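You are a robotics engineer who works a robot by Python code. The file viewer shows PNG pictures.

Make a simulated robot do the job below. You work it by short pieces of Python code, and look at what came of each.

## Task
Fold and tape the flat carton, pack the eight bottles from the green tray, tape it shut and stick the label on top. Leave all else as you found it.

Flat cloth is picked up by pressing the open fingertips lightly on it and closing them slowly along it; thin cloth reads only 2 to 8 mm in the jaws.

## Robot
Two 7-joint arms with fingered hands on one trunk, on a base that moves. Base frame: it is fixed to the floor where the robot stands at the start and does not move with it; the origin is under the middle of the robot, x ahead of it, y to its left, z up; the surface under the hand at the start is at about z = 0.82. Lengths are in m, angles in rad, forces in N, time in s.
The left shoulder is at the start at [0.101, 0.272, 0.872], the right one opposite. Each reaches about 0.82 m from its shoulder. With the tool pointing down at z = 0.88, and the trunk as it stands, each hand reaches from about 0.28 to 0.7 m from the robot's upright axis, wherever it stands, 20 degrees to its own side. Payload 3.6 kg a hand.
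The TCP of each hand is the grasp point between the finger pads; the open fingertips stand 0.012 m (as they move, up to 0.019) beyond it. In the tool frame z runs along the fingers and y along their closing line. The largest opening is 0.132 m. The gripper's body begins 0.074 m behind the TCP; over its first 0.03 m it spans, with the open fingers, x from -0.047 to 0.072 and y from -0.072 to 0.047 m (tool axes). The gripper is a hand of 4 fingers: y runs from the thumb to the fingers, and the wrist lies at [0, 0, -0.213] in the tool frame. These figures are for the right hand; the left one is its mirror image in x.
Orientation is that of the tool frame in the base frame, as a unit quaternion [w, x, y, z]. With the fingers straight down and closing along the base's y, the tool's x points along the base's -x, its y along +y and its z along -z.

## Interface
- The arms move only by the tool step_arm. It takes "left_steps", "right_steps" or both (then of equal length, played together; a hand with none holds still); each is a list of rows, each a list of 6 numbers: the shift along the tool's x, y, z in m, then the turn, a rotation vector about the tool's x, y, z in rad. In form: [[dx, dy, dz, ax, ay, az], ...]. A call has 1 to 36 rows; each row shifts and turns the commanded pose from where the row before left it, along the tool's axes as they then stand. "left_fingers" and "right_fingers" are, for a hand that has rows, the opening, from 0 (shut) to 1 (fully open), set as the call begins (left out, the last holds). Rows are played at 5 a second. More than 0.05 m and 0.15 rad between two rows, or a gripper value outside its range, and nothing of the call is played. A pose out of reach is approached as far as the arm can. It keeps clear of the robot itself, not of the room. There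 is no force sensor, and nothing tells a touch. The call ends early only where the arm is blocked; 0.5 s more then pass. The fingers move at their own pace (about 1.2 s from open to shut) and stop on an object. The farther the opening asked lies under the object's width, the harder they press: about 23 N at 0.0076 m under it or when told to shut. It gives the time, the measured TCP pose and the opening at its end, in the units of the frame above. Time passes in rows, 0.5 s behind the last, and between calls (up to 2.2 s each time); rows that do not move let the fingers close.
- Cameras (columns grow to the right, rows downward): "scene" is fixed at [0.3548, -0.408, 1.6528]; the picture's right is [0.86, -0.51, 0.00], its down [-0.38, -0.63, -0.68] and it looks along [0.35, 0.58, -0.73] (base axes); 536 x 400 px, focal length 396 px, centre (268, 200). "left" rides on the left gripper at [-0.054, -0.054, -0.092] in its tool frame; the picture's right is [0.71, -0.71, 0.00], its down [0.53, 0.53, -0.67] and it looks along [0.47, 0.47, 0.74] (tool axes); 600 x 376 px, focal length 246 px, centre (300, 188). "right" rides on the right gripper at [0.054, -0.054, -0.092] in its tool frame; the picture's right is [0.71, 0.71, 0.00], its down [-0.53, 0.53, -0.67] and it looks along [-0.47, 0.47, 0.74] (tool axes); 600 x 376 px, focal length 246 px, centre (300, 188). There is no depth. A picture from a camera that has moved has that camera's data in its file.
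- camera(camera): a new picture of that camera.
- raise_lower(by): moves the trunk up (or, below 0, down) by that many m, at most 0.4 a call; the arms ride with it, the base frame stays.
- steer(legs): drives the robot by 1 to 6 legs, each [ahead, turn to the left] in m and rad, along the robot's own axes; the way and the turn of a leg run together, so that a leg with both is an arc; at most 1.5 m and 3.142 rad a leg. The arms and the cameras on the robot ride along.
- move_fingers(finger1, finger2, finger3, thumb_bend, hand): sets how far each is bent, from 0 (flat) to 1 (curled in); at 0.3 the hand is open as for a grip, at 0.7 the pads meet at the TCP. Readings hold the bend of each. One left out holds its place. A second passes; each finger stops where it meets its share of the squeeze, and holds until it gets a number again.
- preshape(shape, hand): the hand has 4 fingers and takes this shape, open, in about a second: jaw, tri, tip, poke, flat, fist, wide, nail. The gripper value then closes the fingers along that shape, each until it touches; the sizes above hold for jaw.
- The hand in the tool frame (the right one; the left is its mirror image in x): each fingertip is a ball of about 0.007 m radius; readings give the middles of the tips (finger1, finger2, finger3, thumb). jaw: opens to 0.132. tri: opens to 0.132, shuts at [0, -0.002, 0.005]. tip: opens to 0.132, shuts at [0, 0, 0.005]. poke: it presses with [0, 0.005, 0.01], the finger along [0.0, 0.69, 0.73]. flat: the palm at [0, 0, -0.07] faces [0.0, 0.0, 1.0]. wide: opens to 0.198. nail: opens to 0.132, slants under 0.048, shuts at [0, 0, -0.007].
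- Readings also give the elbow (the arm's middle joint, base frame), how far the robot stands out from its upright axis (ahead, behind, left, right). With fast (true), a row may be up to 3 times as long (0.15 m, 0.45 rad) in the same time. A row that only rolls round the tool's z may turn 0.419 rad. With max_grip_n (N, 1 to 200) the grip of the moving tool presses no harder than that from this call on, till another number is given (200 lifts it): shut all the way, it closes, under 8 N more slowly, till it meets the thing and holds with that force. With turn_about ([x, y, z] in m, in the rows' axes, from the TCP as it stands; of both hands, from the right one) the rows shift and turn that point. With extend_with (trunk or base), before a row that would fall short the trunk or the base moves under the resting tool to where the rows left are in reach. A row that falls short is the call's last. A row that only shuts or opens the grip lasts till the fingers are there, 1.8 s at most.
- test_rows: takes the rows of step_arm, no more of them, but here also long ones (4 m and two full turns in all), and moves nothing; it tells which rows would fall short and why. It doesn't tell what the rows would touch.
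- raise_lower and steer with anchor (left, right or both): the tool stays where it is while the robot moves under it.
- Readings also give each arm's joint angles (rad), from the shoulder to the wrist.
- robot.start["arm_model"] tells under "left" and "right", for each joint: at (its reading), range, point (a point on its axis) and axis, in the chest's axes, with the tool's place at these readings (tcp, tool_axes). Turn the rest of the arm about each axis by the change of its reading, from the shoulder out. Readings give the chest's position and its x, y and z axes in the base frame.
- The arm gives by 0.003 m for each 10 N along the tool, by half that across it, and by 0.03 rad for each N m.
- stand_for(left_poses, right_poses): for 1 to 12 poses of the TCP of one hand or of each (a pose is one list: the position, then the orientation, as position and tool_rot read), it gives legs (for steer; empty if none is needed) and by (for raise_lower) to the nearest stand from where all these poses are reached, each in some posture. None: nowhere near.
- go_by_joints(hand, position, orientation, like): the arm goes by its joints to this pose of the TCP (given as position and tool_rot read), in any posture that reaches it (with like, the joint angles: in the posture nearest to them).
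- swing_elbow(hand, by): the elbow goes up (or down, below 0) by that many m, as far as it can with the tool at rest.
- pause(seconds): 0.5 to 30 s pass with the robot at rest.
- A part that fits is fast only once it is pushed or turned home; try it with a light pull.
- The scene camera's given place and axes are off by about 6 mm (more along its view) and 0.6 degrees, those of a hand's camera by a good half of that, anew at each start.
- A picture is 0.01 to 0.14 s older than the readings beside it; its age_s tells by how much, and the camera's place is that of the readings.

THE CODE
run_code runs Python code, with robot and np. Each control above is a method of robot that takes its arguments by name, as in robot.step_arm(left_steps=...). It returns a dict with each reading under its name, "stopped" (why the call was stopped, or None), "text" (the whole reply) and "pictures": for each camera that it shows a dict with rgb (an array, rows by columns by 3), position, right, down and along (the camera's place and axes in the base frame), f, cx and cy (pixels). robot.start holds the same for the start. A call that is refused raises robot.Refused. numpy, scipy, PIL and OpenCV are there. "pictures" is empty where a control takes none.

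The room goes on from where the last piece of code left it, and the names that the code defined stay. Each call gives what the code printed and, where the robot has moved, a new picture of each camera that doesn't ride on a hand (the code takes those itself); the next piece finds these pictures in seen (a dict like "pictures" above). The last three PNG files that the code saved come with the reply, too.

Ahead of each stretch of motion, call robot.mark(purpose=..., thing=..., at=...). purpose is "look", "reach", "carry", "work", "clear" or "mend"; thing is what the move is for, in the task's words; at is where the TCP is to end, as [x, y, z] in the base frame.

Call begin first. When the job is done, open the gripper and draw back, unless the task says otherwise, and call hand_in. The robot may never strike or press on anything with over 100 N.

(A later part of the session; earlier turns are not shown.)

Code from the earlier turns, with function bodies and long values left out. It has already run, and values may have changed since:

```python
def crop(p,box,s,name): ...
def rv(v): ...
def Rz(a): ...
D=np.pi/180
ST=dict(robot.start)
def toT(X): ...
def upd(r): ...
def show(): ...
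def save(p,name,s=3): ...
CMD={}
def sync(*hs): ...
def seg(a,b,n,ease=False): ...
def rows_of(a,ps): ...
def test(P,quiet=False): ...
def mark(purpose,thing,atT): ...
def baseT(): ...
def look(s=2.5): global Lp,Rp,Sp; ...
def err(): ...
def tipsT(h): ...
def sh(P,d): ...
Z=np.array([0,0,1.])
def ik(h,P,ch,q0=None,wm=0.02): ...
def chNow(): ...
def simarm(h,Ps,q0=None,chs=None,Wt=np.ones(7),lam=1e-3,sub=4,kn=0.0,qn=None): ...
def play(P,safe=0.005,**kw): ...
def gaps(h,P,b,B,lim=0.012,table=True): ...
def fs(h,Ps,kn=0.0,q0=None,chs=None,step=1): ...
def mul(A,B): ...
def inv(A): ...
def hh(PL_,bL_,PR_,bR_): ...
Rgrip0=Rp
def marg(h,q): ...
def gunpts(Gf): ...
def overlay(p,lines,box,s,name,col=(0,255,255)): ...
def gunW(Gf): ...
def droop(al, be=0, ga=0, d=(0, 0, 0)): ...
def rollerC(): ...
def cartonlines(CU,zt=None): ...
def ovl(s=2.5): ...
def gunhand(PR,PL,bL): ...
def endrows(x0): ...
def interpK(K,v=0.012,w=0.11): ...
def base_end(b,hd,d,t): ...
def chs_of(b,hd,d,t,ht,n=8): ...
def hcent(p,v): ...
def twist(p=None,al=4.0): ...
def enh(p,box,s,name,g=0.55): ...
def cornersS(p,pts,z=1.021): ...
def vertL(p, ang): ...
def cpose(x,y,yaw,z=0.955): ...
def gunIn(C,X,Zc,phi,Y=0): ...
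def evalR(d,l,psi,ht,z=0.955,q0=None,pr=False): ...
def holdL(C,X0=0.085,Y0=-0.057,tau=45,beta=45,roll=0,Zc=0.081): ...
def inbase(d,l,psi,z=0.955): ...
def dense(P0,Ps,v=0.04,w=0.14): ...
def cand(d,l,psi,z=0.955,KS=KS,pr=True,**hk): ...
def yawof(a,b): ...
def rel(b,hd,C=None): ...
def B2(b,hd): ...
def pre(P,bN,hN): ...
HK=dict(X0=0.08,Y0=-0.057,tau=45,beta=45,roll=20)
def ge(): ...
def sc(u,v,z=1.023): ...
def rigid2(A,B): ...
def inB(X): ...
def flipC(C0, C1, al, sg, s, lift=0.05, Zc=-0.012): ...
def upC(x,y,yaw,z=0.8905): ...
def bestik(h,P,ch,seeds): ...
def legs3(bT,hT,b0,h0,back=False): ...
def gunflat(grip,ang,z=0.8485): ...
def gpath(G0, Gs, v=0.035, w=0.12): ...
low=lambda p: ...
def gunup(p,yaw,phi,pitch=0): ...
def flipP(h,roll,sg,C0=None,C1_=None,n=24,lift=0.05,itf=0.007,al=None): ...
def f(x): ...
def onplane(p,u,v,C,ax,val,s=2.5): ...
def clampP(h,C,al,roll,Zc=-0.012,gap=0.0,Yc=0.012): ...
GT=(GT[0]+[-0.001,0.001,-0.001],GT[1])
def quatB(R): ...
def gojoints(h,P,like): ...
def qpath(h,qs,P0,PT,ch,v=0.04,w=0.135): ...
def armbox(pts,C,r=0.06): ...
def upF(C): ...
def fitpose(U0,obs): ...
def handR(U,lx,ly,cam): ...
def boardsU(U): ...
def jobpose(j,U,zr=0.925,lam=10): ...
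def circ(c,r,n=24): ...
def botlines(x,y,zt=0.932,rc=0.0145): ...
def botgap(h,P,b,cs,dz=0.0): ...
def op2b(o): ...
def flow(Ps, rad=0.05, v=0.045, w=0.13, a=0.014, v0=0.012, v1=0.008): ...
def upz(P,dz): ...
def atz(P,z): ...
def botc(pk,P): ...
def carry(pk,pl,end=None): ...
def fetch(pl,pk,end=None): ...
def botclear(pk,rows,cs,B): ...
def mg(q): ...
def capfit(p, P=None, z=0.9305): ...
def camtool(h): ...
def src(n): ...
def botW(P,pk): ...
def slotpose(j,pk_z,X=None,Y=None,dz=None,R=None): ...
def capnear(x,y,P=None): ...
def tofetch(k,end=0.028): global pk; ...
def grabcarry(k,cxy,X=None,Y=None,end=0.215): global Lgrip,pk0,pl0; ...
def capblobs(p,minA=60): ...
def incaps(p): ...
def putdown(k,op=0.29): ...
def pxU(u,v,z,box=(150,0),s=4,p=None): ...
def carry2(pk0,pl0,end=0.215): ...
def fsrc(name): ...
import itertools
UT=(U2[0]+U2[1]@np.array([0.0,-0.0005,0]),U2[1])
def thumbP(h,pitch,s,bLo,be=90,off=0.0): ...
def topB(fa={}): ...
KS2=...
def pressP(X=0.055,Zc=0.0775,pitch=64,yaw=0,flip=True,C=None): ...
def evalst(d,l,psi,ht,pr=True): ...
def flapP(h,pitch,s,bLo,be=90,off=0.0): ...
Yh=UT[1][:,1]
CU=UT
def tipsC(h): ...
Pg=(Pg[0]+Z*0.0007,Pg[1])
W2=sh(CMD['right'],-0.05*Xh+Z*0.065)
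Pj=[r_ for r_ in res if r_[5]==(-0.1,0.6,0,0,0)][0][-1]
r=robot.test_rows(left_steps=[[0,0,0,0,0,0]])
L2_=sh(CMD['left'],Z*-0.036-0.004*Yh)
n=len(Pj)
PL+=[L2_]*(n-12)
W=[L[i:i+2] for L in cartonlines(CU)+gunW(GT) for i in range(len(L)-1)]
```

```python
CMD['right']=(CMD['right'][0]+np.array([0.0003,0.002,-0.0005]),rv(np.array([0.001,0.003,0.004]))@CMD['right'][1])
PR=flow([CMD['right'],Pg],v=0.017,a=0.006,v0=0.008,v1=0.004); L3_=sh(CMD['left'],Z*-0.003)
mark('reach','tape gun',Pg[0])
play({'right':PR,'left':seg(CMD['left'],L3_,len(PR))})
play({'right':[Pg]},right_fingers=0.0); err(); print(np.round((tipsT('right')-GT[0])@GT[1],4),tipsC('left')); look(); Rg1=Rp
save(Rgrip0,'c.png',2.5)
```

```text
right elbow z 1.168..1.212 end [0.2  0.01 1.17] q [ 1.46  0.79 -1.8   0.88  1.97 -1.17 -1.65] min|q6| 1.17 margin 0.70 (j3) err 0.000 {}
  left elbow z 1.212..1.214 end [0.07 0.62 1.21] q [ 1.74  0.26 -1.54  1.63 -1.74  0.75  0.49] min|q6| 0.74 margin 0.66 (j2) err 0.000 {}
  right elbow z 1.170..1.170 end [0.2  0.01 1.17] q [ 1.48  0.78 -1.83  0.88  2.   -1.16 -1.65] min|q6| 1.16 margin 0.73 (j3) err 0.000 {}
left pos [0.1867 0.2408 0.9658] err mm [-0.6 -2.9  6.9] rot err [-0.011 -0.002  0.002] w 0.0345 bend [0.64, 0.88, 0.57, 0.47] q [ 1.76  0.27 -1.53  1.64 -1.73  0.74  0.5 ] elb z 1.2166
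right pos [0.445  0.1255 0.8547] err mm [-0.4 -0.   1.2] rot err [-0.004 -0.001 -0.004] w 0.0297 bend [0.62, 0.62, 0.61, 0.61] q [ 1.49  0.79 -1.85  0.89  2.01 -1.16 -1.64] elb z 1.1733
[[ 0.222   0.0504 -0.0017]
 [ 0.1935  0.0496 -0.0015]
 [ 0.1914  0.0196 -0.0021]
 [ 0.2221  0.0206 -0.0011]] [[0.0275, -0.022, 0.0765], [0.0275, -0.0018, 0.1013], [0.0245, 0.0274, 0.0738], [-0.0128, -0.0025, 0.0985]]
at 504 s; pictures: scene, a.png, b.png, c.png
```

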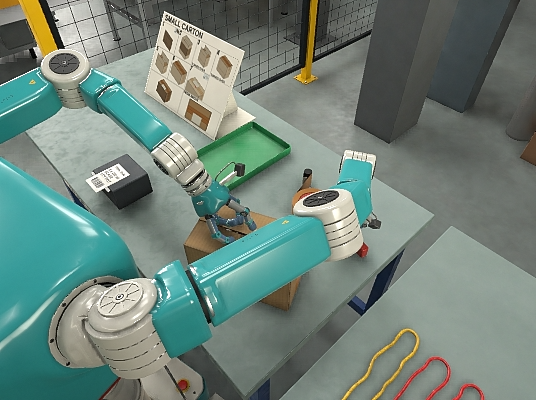

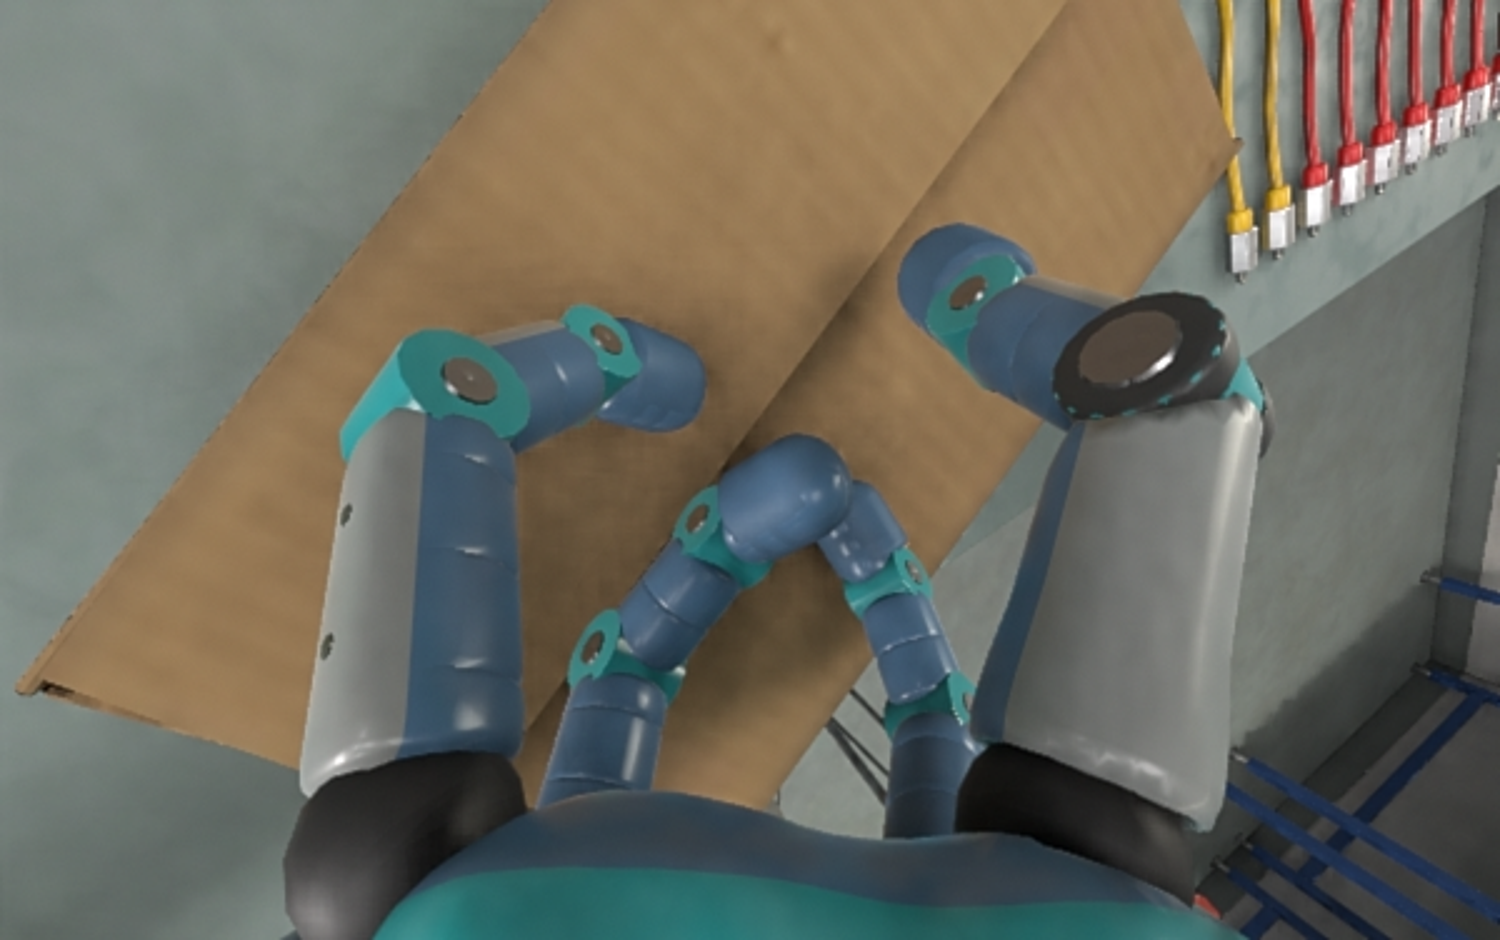

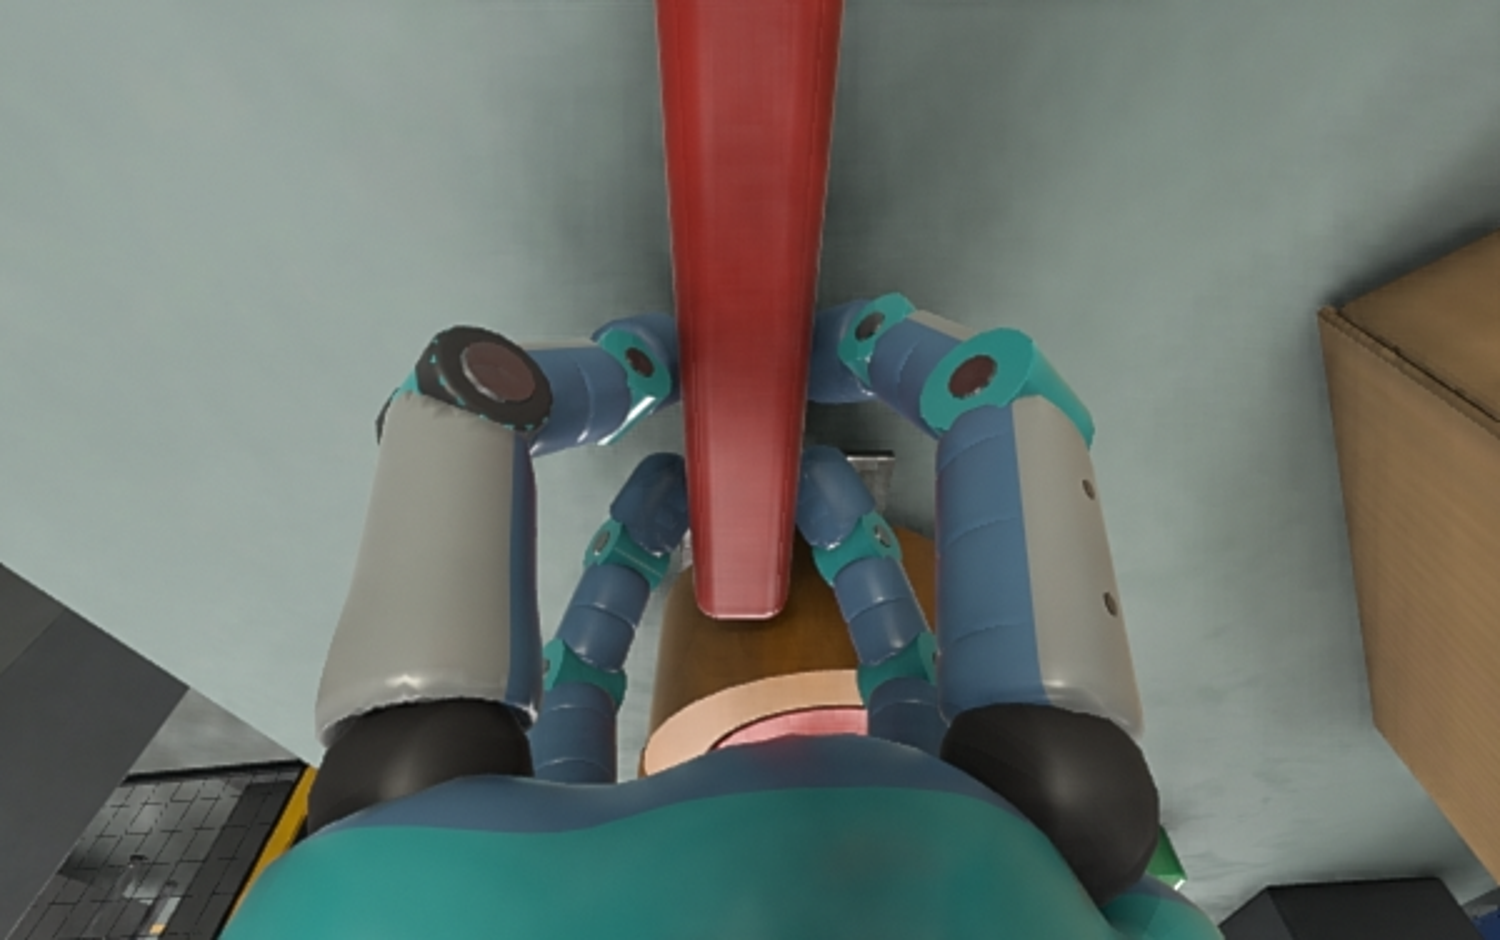

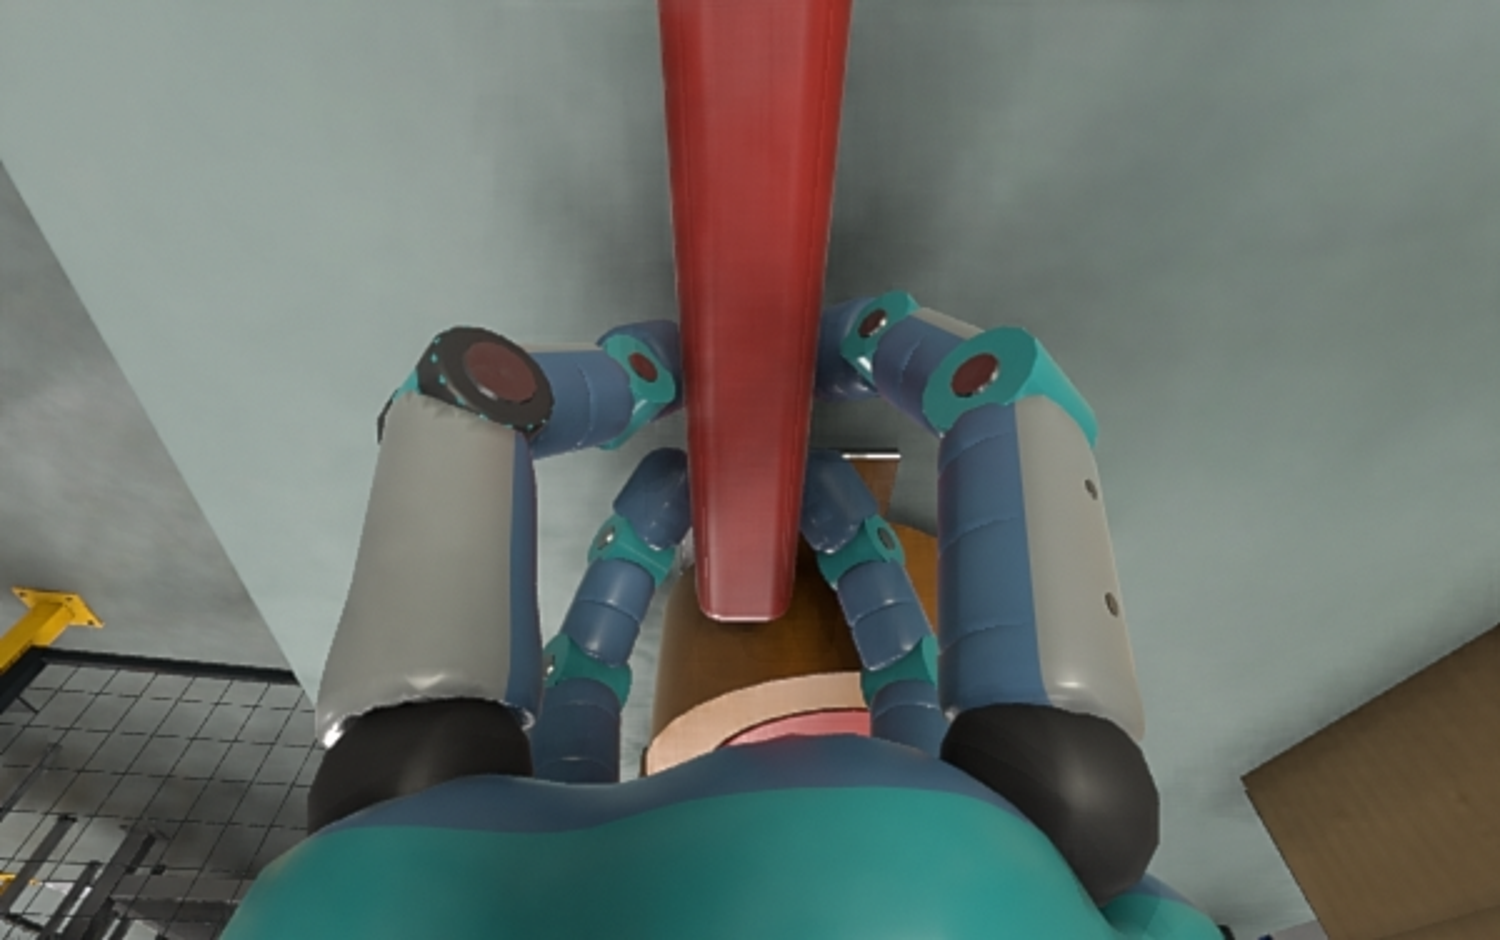

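```python
from scipy.optimize import least_squares
HOLD=True; T2G=droop(4,0,0); G2T2=inv(T2G)
hT=26.7-40; bT=UT[0][:2]-(Rz(hT*D)@np.array([0.588,-0.112,0]))[:2]; b0,h0=baseT(); h0/=D; print(bT,hT)
def f(x):
    b,h=base_end(b0,h0,x[0],x[1]); b,h=base_end(b,h,x[2],hT-h); return np.concatenate([b-bT,[0.001*(x[0]-x[2])]])
s=least_squares(f,[-0.09,-60,-0.09],x_scale=[0.01,5,0.01]); print(s.x,s.fun)
print(legs3(bT,hT,b0,h0,back=True))
Gst=mul(gunIn(UT,-0.175,0.135,-5),T2G); Gst0=pre(Gst,bT,hT); print(Gst0[0])
Ppre=pressP(X=0.095,Zc=0.16,pitch=56); Ppre0=pre(Ppre,bT,hT); print(Ppre0[0])
G0=mul(CMD['right'],T2G); res=[]
for dz,f1,f2 in itertools.product((0.06,0.10),(0.35,0.5,0.65),(0.0,0.04,0.08)):
    G1=sh(G0,[0,0,dz]); Gm=seg(G1,Gst0,20)[int(f1*20)-1]; Gm=sh(Gm,[-f2*0.5,0,f2*0.3])
    Pk=[mul(g,G2T2) for g in (G1,Gm,Gst0)]
    PRr=gpath(G0,[G1,Gm,Gst0],v=0.04,w=0.13); o=simarm('right',PRr); Q=np.array([x[0] for x in o])
    res.append((round(max(x[2] for x in o),3),round(abs(np.diff(Q,axis=0)).max(),2),len(PRr),(dz,f1,f2),np.round(Q[-1],2),round(min(marg('right',q).min() for q in Q),2)))
for r_ in sorted(res,key=lambda r:r[0]*30+r[1])[:8]: print(r_)
```

```text
[-0.3496  0.4599] -13.3
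[ -0.099  -96.6617  -0.099 ] [0. 0. 0.]
[(0, np.float64(-55.302973904777986)), (np.float64(-0.1794034999368841), 0), (0, np.float64(28.220943580482516))]
[0.5237 0.2502 1.0237]
[0.3037 0.4113 1.0528]
(np.float64(0.0), np.float64(0.13), 24, (0.06, 0.65, 0.08), array([ 1.88,  1.05, -2.12,  1.02,  0.89,  0.59, -2.59]), np.float64(0.42))
(np.float64(0.0), np.float64(0.15), 24, (0.06, 0.5, 0.08), array([ 1.91,  1.03, -2.2 ,  1.02,  0.99,  0.62, -2.62]), np.float64(0.36))
(np.float64(0.0), np.float64(0.24), 24, (0.06, 0.35, 0.08), array([ 1.95,  1.  , -2.31,  1.02,  1.09,  0.65, -2.66]), np.float64(0.26))
(np.float64(0.0), np.float64(0.33), 25, (0.1, 0.65, 0.08), array([ 1.97,  0.99, -2.35,  1.02,  1.13,  0.67, -2.68]), np.float64(0.21))
(np.float64(0.002), np.float64(0.28), 24, (0.06, 0.65, 0.04), array([ 1.95,  1.  , -2.3 ,  1.02,  1.09,  0.65, -2.66]), np.float64(0.26))
(np.float64(0.0), np.float64(0.36), 25, (0.1, 0.5, 0.0), array([ 1.14,  0.71, -0.11,  1.  ,  1.6 , -0.89, -3.  ]), np.float64(0.0))
(np.float64(0.0), np.float64(0.36), 25, (0.1, 0.65, 0.0), array([ 1.14,  0.71, -0.11,  1.  ,  1.59, -0.89, -3.  ]), np.float64(0.0))
(np.float64(0.0), np.float64(0.38), 25, (0.1, 0.35, 0.0), array([ 1.14,  0.71, -0.11,  1.  ,  1.6 , -0.89, -3.  ]), np.float64(0.0))
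at 504 s; pictures: none, as the robot has not moved
```

```python
ch=chNow(); q0=np.array(ST['right_joint angles']); Pst0=mul(Gst0,G2T2); P1=upz(CMD['right'],0.05)
q1=simarm('right',seg(CMD['right'],P1,3))[-1][0]
stroke=[pre(gunIn(UT,*k),bT,hT) for k in KS2]
def sim3(Ps,q): return [simarm('right',Ps,q0=q,lam=lam,Wt=Wt,kn=kn,sub=3) for lam,Wt,kn in ((1e-3,np.ones(7),0),(0.05,np.ones(7),0),(0.02,np.array([2,2,2,2,1,1,1.]),0.005))]
for q5t in (0.1,0.3,0.5):
    qT=ik('right',Pst0,ch,np.array([1.5,1.1,-1.4-q5t,1.1,q5t,0.5,-2.0-q5t]),wm=0.002)[0]; o=simarm('right',stroke,q0=qT,sub=6); Q=np.array([x[0] for x in o]); print(np.round(qT,2),'stroke q2min %.2f marg %.2f dq %.2f'%(Q[:,1].min(),min(marg('right',q).min() for q in Q),abs(np.diff(Q,axis=0)).max()),np.round(Q[1],2),np.round(Q[-3],2))
qT=ik('right',Pst0,ch,np.array([1.5,1.1,-1.6,1.1,0.3,0.5,-2.3]),wm=0.002)[0]; res=[]
for q5a,q6a,q5b,dq3 in itertools.product((1.1,0.7,0.3),(-0.9,-0.6),(0.3,0.0,-0.3),(0,0.3)):
    sm=lambda s:(q1[4]+q1[6])+s*((qT[4]+qT[6])-(q1[4]+q1[6]))
    qa=q1+(qT-q1)*0.45; qa[4]=q5a; qa[5]=q6a; qa[6]=sm(0.45)-q5a; qa[2]+=dq3
    qb=q1+(qT-q1)*0.75; qb[4]=q5b; qb[5]=-0.1; qb[6]=sm(0.75)-q5b; qb[2]+=dq3
    Pj=qpath('right',[q1,qa,qb,qT],P1,Pst0,ch,v=0.04,w=0.135); oo=sim3(Pj,q1)
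    X=np.vstack([gunpts(mul(P,T2G))[0] for P in Pj]); Lg_=sum(np.linalg.norm(a[0]-b[0]) for a,b in zip(Pj,Pj[1:]))
    res.append((round(max(abs(o[-1][0][4]-0.25) for o in oo),2),len(Pj),round(Lg_,2),round(X[:,2].min(),3),round(X[:,1].max(),2),(q5a,q6a,q5b,dq3),np.round(oo[0][-1][0],2),Pj))
for r_ in sorted(res,key=lambda r:r[0]+0.02*r[1])[:10]: print(r_[:-1])
```

```text
[ 1.57  1.1  -1.45  1.03  0.06  0.46 -2.12] stroke q2min 0.33 marg 0.07 dq 0.40 [ 1.2   1.07 -1.18  1.27  0.11  0.27 -2.43] [ 1.61  0.57 -1.63  2.24 -0.17 -1.35 -2.69]
[ 1.64  1.1  -1.61  1.03  0.28  0.47 -2.25] stroke q2min 0.34 marg 0.00 dq 0.41 [ 1.26  1.09 -1.29  1.27  0.36  0.28 -2.62] [ 1.55  0.57 -1.58  2.24 -0.17 -1.33 -2.76]
[ 1.72  1.1  -1.77  1.03  0.49  0.5  -2.38] stroke q2min 0.34 marg 0.00 dq 0.44 [ 1.34  1.1  -1.43  1.27  0.62  0.31 -2.81] [ 1.55  0.57 -1.58  2.24 -0.17 -1.33 -2.76]
(np.float64(0.34), 22, np.float64(0.49), np.float64(0.869), np.float64(0.32), (1.1, -0.6, 0.3, 0), array([ 1.52,  1.1 , -1.35,  1.03, -0.09,  0.46, -2.03]))
(np.float64(0.43), 22, np.float64(0.49), np.float64(0.87), np.float64(0.32), (1.1, -0.6, 0.0, 0), array([ 1.49,  1.09, -1.28,  1.03, -0.18,  0.47, -1.97]))
(np.float64(0.49), 22, np.float64(0.53), np.float64(0.862), np.float64(0.31), (1.1, -0.9, 0.3, 0), array([ 1.47,  1.08, -1.24,  1.03, -0.24,  0.47, -1.93]))
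(np.float64(0.5), 23, np.float64(0.51), np.float64(0.87), np.float64(0.32), (1.1, -0.6, -0.3, 0), array([ 1.47,  1.08, -1.24,  1.03, -0.25,  0.47, -1.93]))
(np.float64(0.51), 23, np.float64(0.57), np.float64(0.884), np.float64(0.36), (1.1, -0.6, 0.3, 0.3), array([ 1.46,  1.08, -1.23,  1.03, -0.26,  0.47, -1.92]))
(np.float64(0.61), 23, np.float64(0.59), np.float64(0.883), np.float64(0.36), (1.1, -0.6, 0.0, 0.3), array([ 1.43,  1.07, -1.16,  1.03, -0.36,  0.48, -1.86]))
(np.float64(0.66), 23, np.float64(0.55), np.float64(0.864), np.float64(0.31), (1.1, -0.9, 0.0, 0), array([ 1.42,  1.07, -1.12,  1.03, -0.41,  0.49, -1.83]))
(np.float64(0.68), 23, np.float64(0.59), np.float64(0.884), np.float64(0.36), (1.1, -0.9, 0.3, 0.3), array([ 1.41,  1.06, -1.1 ,  1.03, -0.43,  0.49, -1.82]))
(np.float64(0.67), 24, np.float64(0.6), np.float64(0.882), np.float64(0.37), (1.1, -0.6, -0.3, 0.3), array([ 1.41,  1.07, -1.11,  1.03, -0.42,  0.49, -1.82]))
(np.float64(0.69), 23, np.float64(0.52), np.float64(0.857), np.float64(0.3), (0.7, -0.6, 0.3, 0), array([ 1.41,  1.06, -1.1 ,  1.02, -0.44,  0.49, -1.81]))
at 504 s; pictures: none, as the robot has not moved
```

```python
P1=upz(CMD['right'],0.075); Pup=flow([CMD['right'],P1],v=0.025,a=0.008,v0=0.006,v1=0.02); q1=simarm('right',Pup)[-1][0]
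q5a,q6a,q5b,dq3=1.15,-0.6,0.35,0.05
sm=lambda s:(q1[4]+q1[6])+s*((qT[4]+qT[6])-(q1[4]+q1[6]))
qa=q1+(qT-q1)*0.45; qa[4]=q5a; qa[5]=q6a; qa[6]=sm(0.45)-q5a; qa[2]+=dq3
qb=q1+(qT-q1)*0.75; qb[4]=q5b; qb[5]=-0.1; qb[6]=sm(0.75)-q5b; qb[2]+=dq3
Pj=qpath('right',[q1,qa,qb,qT],P1,Pst0,ch,v=0.04,w=0.135); print([np.round(o[-1][0],2) for o in sim3(Pj,q1)])
PR=Pup+Pj; n=len(PR)
Lu=sh(CMD['left'],Z*0.075+0.003*Yh); PL=flow([CMD['left'],Lu,Ppre0],rad=0.015,v=0.022,a=0.006,v0=0.006); print(n,len(PL)); PL+=[Ppre0]*(n-len(PL))
B43=topB({'bX+':80,'bX-':80,'bY+':40,'bY-':40})
def gunbox(P,C=None):
    X,Rr,N=gunpts(mul(P,T2G)); Xc=(X-UT[0])@UT[1]; d=np.linalg.norm(np.maximum(np.abs(Xc-[0,0,0.025])-[0.126,0.072,0.095],0),axis=1)-Rr; return round(float(d.min()),3)
print('gun-carton',min(gunbox(P) for P in PR),'gun-left',min(gunhand(a,b,0.55)[0] for a,b in zip(PR,PL)),'hands',min(hh(b,0.55,a,0.6)[0] for a,b in zip(PR,PL)),'low',[round(float(low(p)),3) for p in PR[::3]])
print([gaps('left',p,[0.55,0.7,0.55,0.47],B43,0.015,False) for p in PL[5:12]])
ok=test({'right':PR,'left':PL}); assert ok
mark('carry','tape gun',Pst0[0])
play({'right':PR,'left':PL}); err(); look(); ovl()
```

```text
[array([ 1.53,  1.1 , -1.38,  1.03, -0.05,  0.46, -2.05]), array([ 1.54,  1.1 , -1.39,  1.03, -0.03,  0.46, -2.06]), array([ 1.59,  1.1 , -1.5 ,  1.03,  0.12,  0.46, -2.16])]
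26 15
gun-carton 0.094 gun-left 0.179 hands 0.196 low [0.813, 0.878, 0.895, 0.921, 0.963, 1.011, 1.052, 1.041, 1.017]
[{'bY-': (13, 'f2.tip')}, {}, {}, {}, {}, {}, {}]
26 rows; every row is in reach
left fingertips at the last pose, as now bent (base frame): [[0.676, 0.31, 1.053], [0.667, 0.292, 1.077], [0.658, 0.265, 1.05], [0.704, 0.276, 1.074]]
right fingertips at the last pose, as now bent (base frame): [[0.98, 0.15, 1.242], [0.976, 0.15, 1.213], [0.949, 0.161, 1.215], [0.953, 0.163, 1.245]]
  right elbow z 1.177..1.245 end [ 0.17 -0.07  1.23] q [ 1.57  1.1  -1.45  1.03  0.06  0.46 -2.12] min|q6| 0.03 margin 0.72 (j6) err 0.000 {}
  left elbow z 1.218..1.262 end [0.04 0.72 1.26] q [ 1.79  0.61 -1.47  1.57 -1.59  0.91  0.53] min|q6| 0.75 margin 0.67 (j2) err 0.000 {}
left pos [0.3037 0.4118 1.0541] err mm [-0.   0.5  1.2] rot err [-0.002  0.003 -0.002] w 0.04 bend [0.55, 0.92, 0.56, 0.47] q [ 1.81  0.62 -1.48  1.57 -1.57  0.91  0.53] elb z 1.2608
right pos [0.5644 0.2146 1.2292] err mm [ 0.3 -0.8  1.8] rot err [ 0.002 -0.002 -0.002] w 0.0307 bend [0.62, 0.62, 0.62, 0.61] q [ 1.53  1.11 -1.35  1.04 -0.1   0.46 -2.  ] elb z 1.2259
at 511 s; pictures: scene, a.png, b.png, c.png
```

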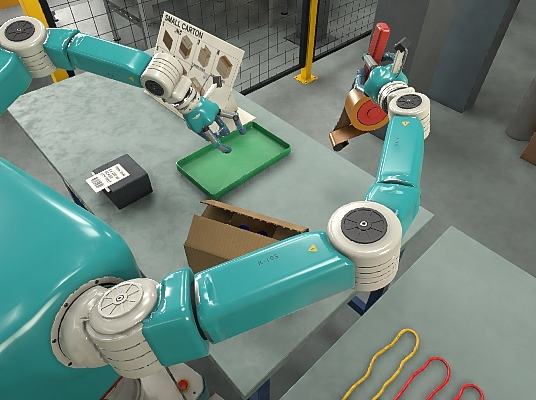

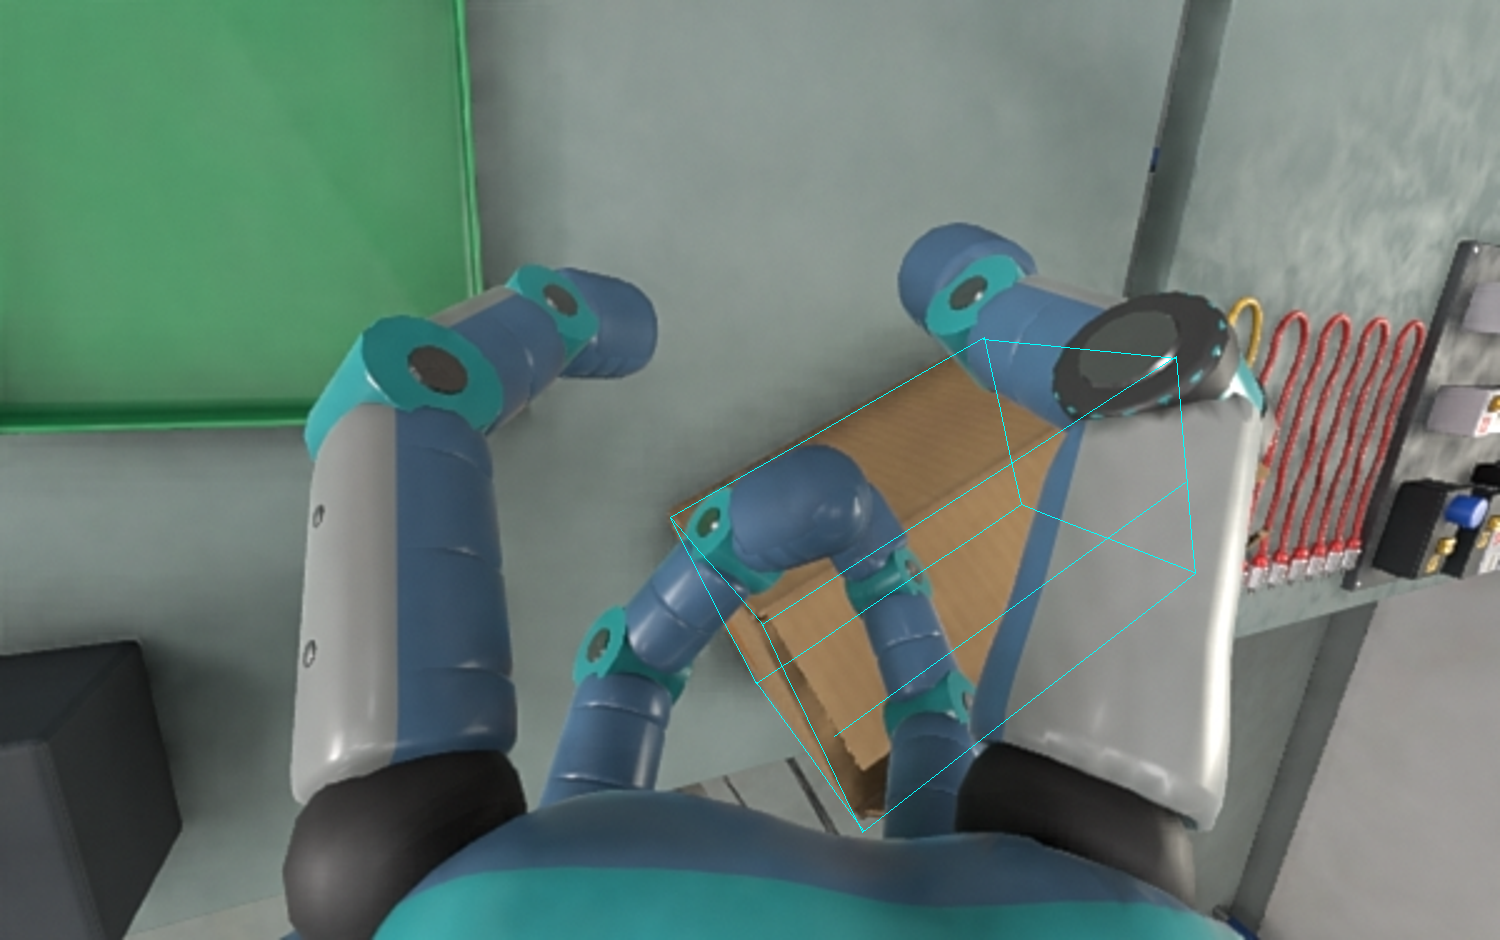

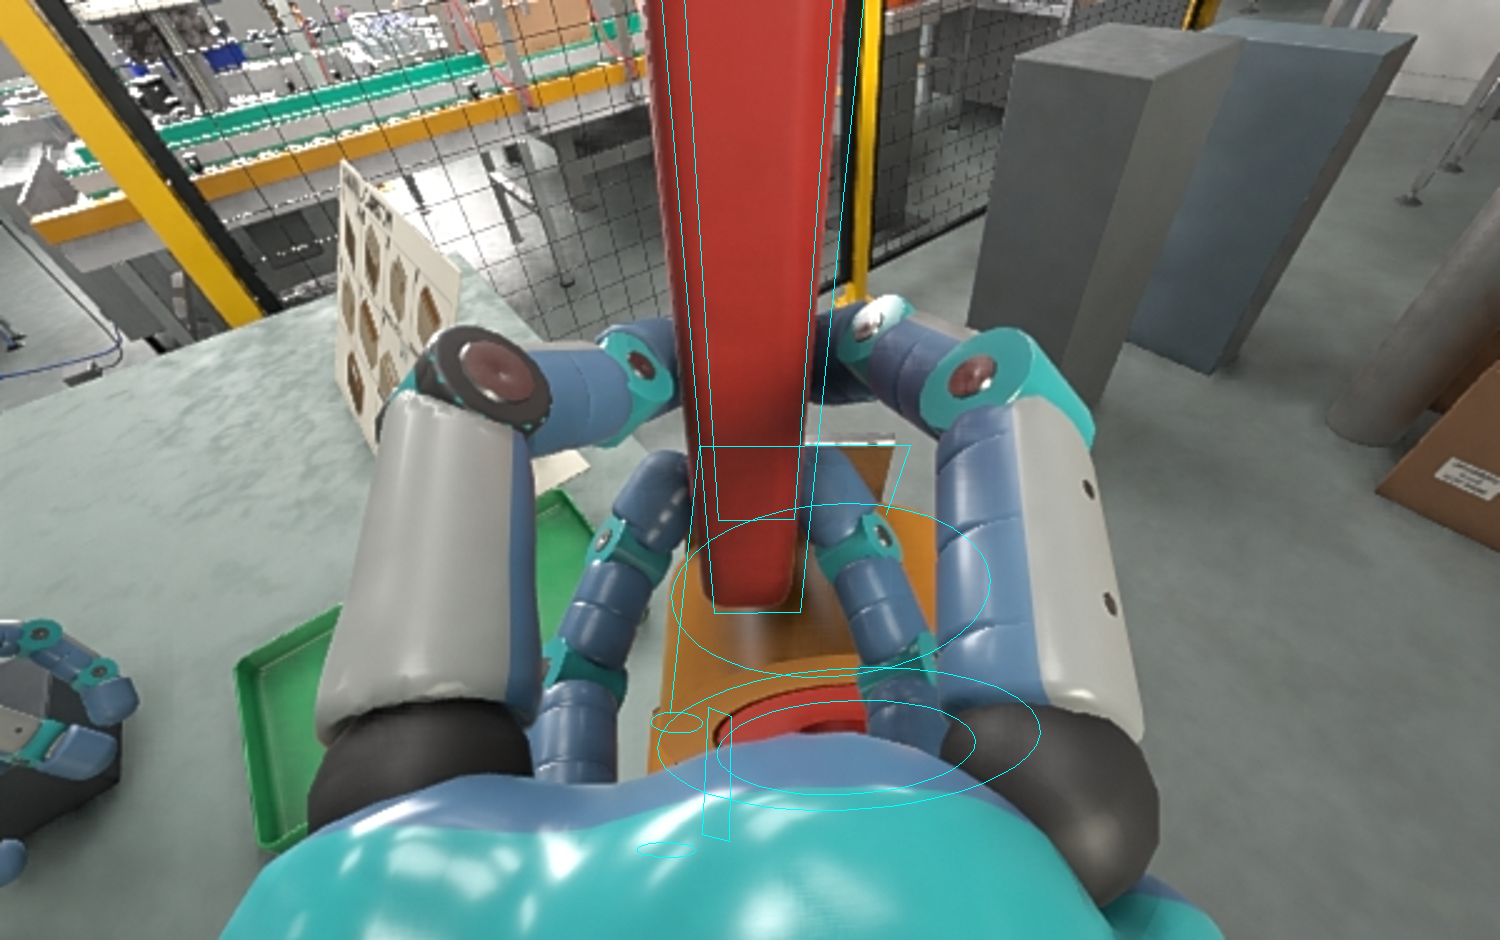

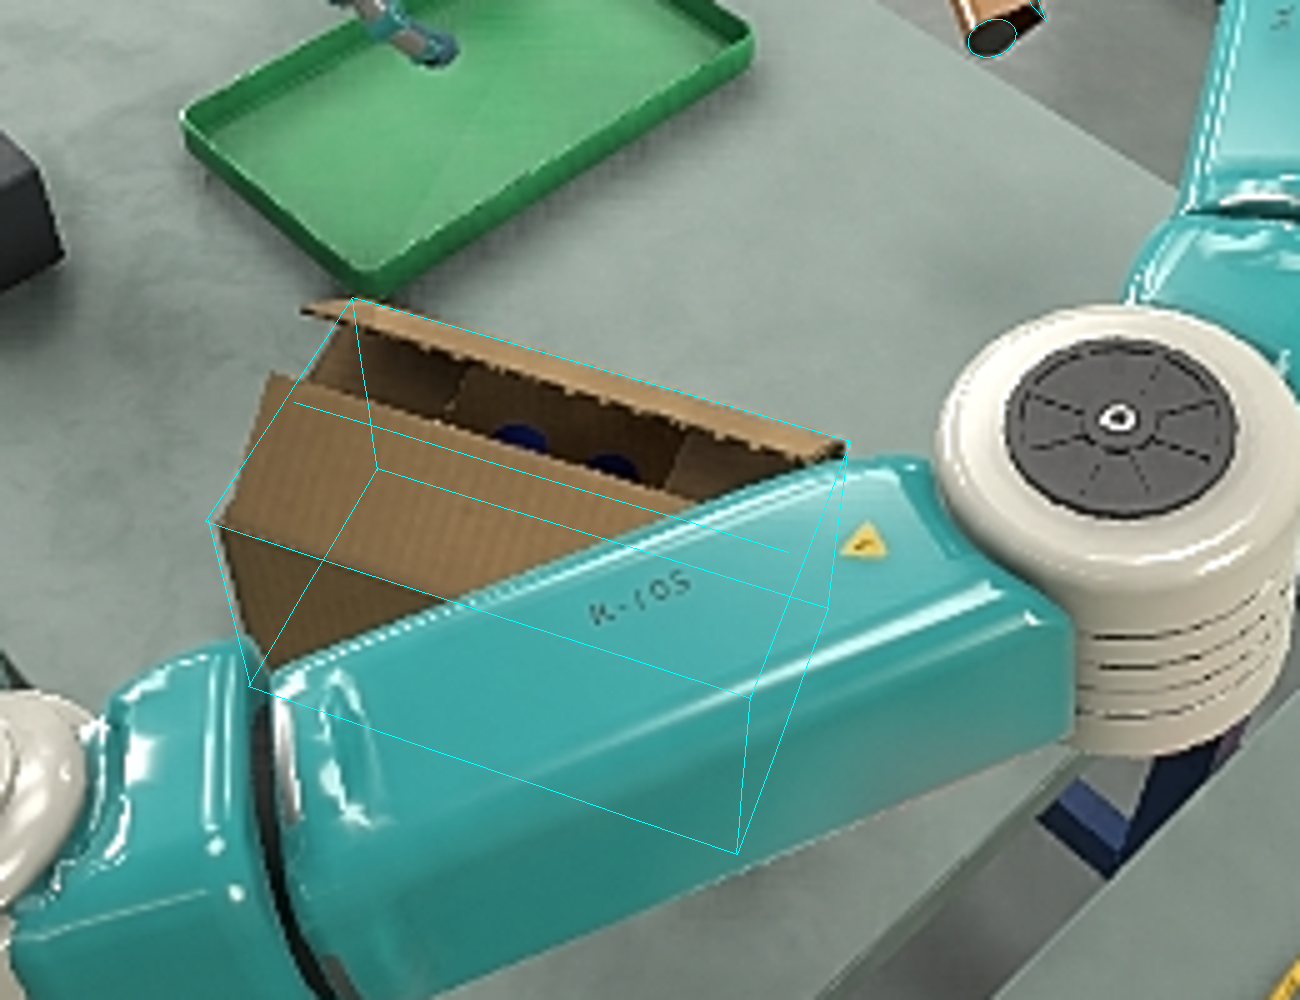

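```python
print(toT(Sp['position']))
stroke=[pre(gunIn(UT,*k),bT,hT) for k in KS2]; st=dense(CMD['right'],stroke,0.03,0.2)
H=pre(holdL(UT,Zc=0.0775,**HK),bT,hT); Pp=pre(pressP(X=0.095,Zc=0.07,pitch=56),bT,hT)
Ls=[Pp]*11+[upz(Pp,0.03)]+[H]*(len(st)-12)
r=robot.test_rows(right_steps=rows_of(CMD['right'],st),left_steps=rows_of(CMD['left'],Ls)); print(len(st),r['text'][:400])
o=fs('right',st,step=2)
def f(x):
    b,h=base_end(b0,h0,-0.045,x[0]); b,h=base_end(b,h,x[1],0); b,h=base_end(b,h,0,hT-h); return b-bT
s=least_squares(f,[-60,-0.15],x_scale=[5,0.01]).x; print(s)
save(Lp,'a.png',2.5)
```

```text
[-0.138  -0.2111  1.6495]
36 every row is in reach
left fingertips at the last pose, as now bent (base frame): [[0.678, 0.33, 0.956], [0.703, 0.366, 0.975], [0.738, 0.336, 0.971], [0.713, 0.367, 0.933]]
right fingertips at the last pose, as now bent (base frame): [[0.524, 0.361, 1.146], [0.538, 0.353, 1.123], [0.517, 0.362, 1.105], [0.503, 0.37, 1.128]]
0 [0.559 0.219 1.204] q [ 1.47  1.11 -1.31  1.09 -0.09  0.42 -2.06] elb [ 0.17 -0.07  1.21] wr [0.47 0.09 1.21] {} 
2 [0.549 0.226 1.156] q [ 1.33  1.1  -1.22  1.18 -0.07  0.35 -2.16] elb [ 0.17 -0.08  1.18] wr [0.46 0.1  1.17] {} 
4 [0.538 0.235 1.117] q [ 1.22  1.08 -1.14  1.24 -0.06  0.29 -2.25] elb [ 0.17 -0.09  1.15] wr [0.45 0.11 1.13] {} 
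6 [0.532 0.239 1.126] q [ 1.24  1.1  -1.16  1.29 -0.06  0.26 -2.23] elb [ 0.17 -0.09  1.16] wr [0.44 0.11 1.14] {} 
8 [0.532 0.239 1.172] q [ 1.38  1.14 -1.26  1.29 -0.06  0.27 -2.13] elb [ 0.16 -0.09  1.19] wr [0.44 0.11 1.18] {} 
10 [0.491 0.269 1.174] q [ 1.39  1.19 -1.29  1.53 -0.07  0.08 -2.13] elb [ 0.16 -0.1   1.2 ] wr [0.4  0.14 1.18] {} 
12 [0.449 0.3   1.176] q [ 1.45  1.22 -1.34  1.73 -0.08 -0.11 -2.14] elb [ 0.15 -0.1   1.21] wr [0.35 0.17 1.19] {} 
14 [0.404 0.333 1.178] q [ 1.53  1.21 -1.42  1.9  -0.08 -0.31 -2.2 ] elb [ 0.15 -0.1   1.23] wr [0.31 0.21 1.19] {} 
16 [0.36  0.365 1.178] q [ 1.62  1.17 -1.5   2.04 -0.06 -0.51 -2.28] elb [ 0.16 -0.08  1.25] wr [0.26 0.24 1.19] {} 
18 [0.317 0.396 1.176] q [ 1.7   1.08 -1.55  2.15 -0.03 -0.72 -2.38] elb [ 0.17 -0.05  1.26] wr [0.22 0.27 1.19] {} 
20 [0.277 0.425 1.165] q [ 1.76  0.97 -1.6   2.23 -0.03 -0.92 -2.49] elb [ 0.18 -0.01  1.27] wr [0.18 0.3  1.17] {} 
22 [0.237 0.455 1.155] q [ 1.82  0.82 -1.65  2.27 -0.02 -1.12 -2.59] elb [0.19 0.03 1.27] wr [0.14 0.33 1.16] {} 
24 [0.196 0.485 1.133] q [ 1.86  0.62 -1.7   2.27 -0.02 -1.32 -2.7 ] elb [0.19 0.1  1.27] wr [0.1  0.36 1.14] {} 
26 [0.161 0.511 1.114] q [ 1.89  0.45 -1.72  2.24 -0.01 -1.47 -2.78] elb [0.18 0.15 1.27] wr [0.06 0.39 1.12] {} 
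28 [0.147 0.521 1.08 ] q [ 1.85  0.34 -1.78  2.19 -0.06 -1.54 -2.78] elb [0.18 0.18 1.24] wr [0.05 0.4  1.09] {} 
30 [0.162 0.51  1.066] q [ 1.79  0.39 -1.8   2.19 -0.13 -1.5  -2.69] elb [0.19 0.16 1.23] wr [0.06 0.39 1.07] {} 
32 [0.19  0.489 1.089] q [ 1.75  0.55 -1.73  2.24 -0.13 -1.37 -2.56] elb [0.2  0.11 1.23] wr [0.09 0.37 1.1 ] {} 
34 [0.172 0.502 1.097] q [ 1.76  0.5  -1.69  2.24 -0.08 -1.42 -2.56] elb [0.2  0.13 1.23] wr [0.07 0.38 1.11] {} 
35 [0.169 0.505 1.126] q [ 1.82  0.52 -1.64  2.26  0.   -1.4  -2.59] elb [0.19 0.12 1.25] wr [0.07 0.38 1.13] {} 
[-62.404   -0.1414]
at 511 s; pictures: scene, a.png
```

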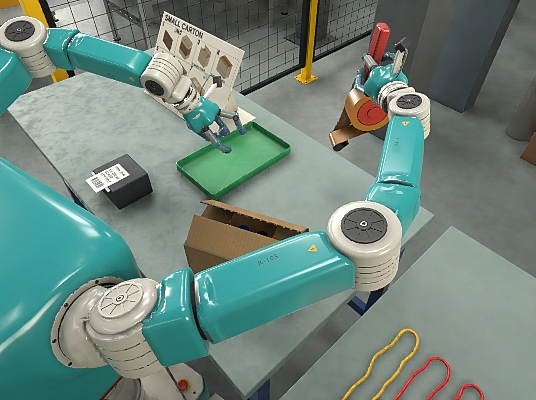

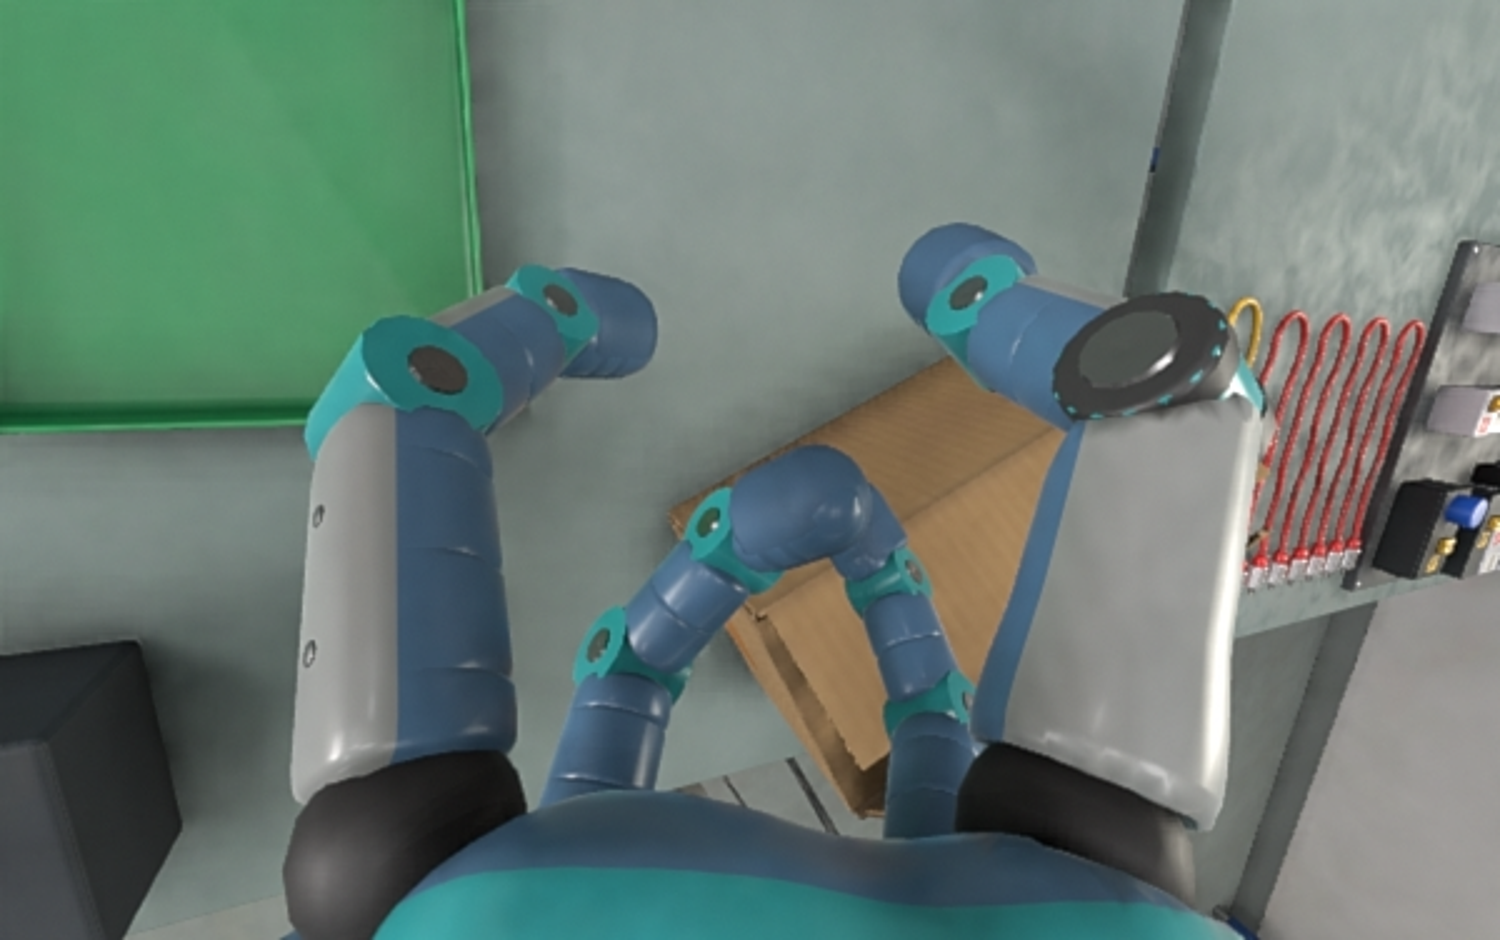

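```python
LEG=[(-0.045,-62.4),(-0.152,0),(0,hT-h0+62.4)]
mark('carry','tape gun',mul(Gst,G2T2)[0])
r=upd(robot.steer(legs=[[d_,t_*D] for d_,t_ in LEG])); print(r['stopped']); sync(); show(); print(rel(baseT()[0],baseT()[1]/D,UT),rollerC(),tipsC('left')); look(); ovl()
```

```text
None
left T [0.1458 0.3042 1.0537] z [ 0.2534 -0.4991 -0.8287] x [-0.8928 -0.4504 -0.0018] q [ 1.81  0.62 -1.48  1.58 -1.58  0.9   0.54] w 0.04 elbow [0.0472 0.6957 1.2631]
right T [0.2881 0.0109 1.2292] z [ 0.8894  0.4525 -0.0654] x [ 0.3854 -0.6651  0.6396] q [ 1.53  1.11 -1.34  1.04 -0.1   0.46 -2.  ] w 0.0302 elbow [-0.1893 -0.0645  1.2229]
stopped None t 517.2 base [-0.3615  0.4602  0.    ] -13.146986046853224 chest [-0.3525  0.4604  1.1532] [ 0.999 -0.026 -0.028] [0.759, 0.254, 0.383, 0.541] [-0.431, 0.245]
(np.float64(0.599), np.float64(-0.111), np.float64(39.8)) (array([-0.1706,  0.0057,  0.1369]), -5.1, array([ 0.002, -1.   ,  0.004])) [[0.0994, -0.0266, 0.1605], [0.103, 0.0056, 0.1955], [0.0985, 0.0356, 0.1609], [0.062, 0.0056, 0.186]]
at 517 s; pictures: scene, a.png, b.png, c.png
```

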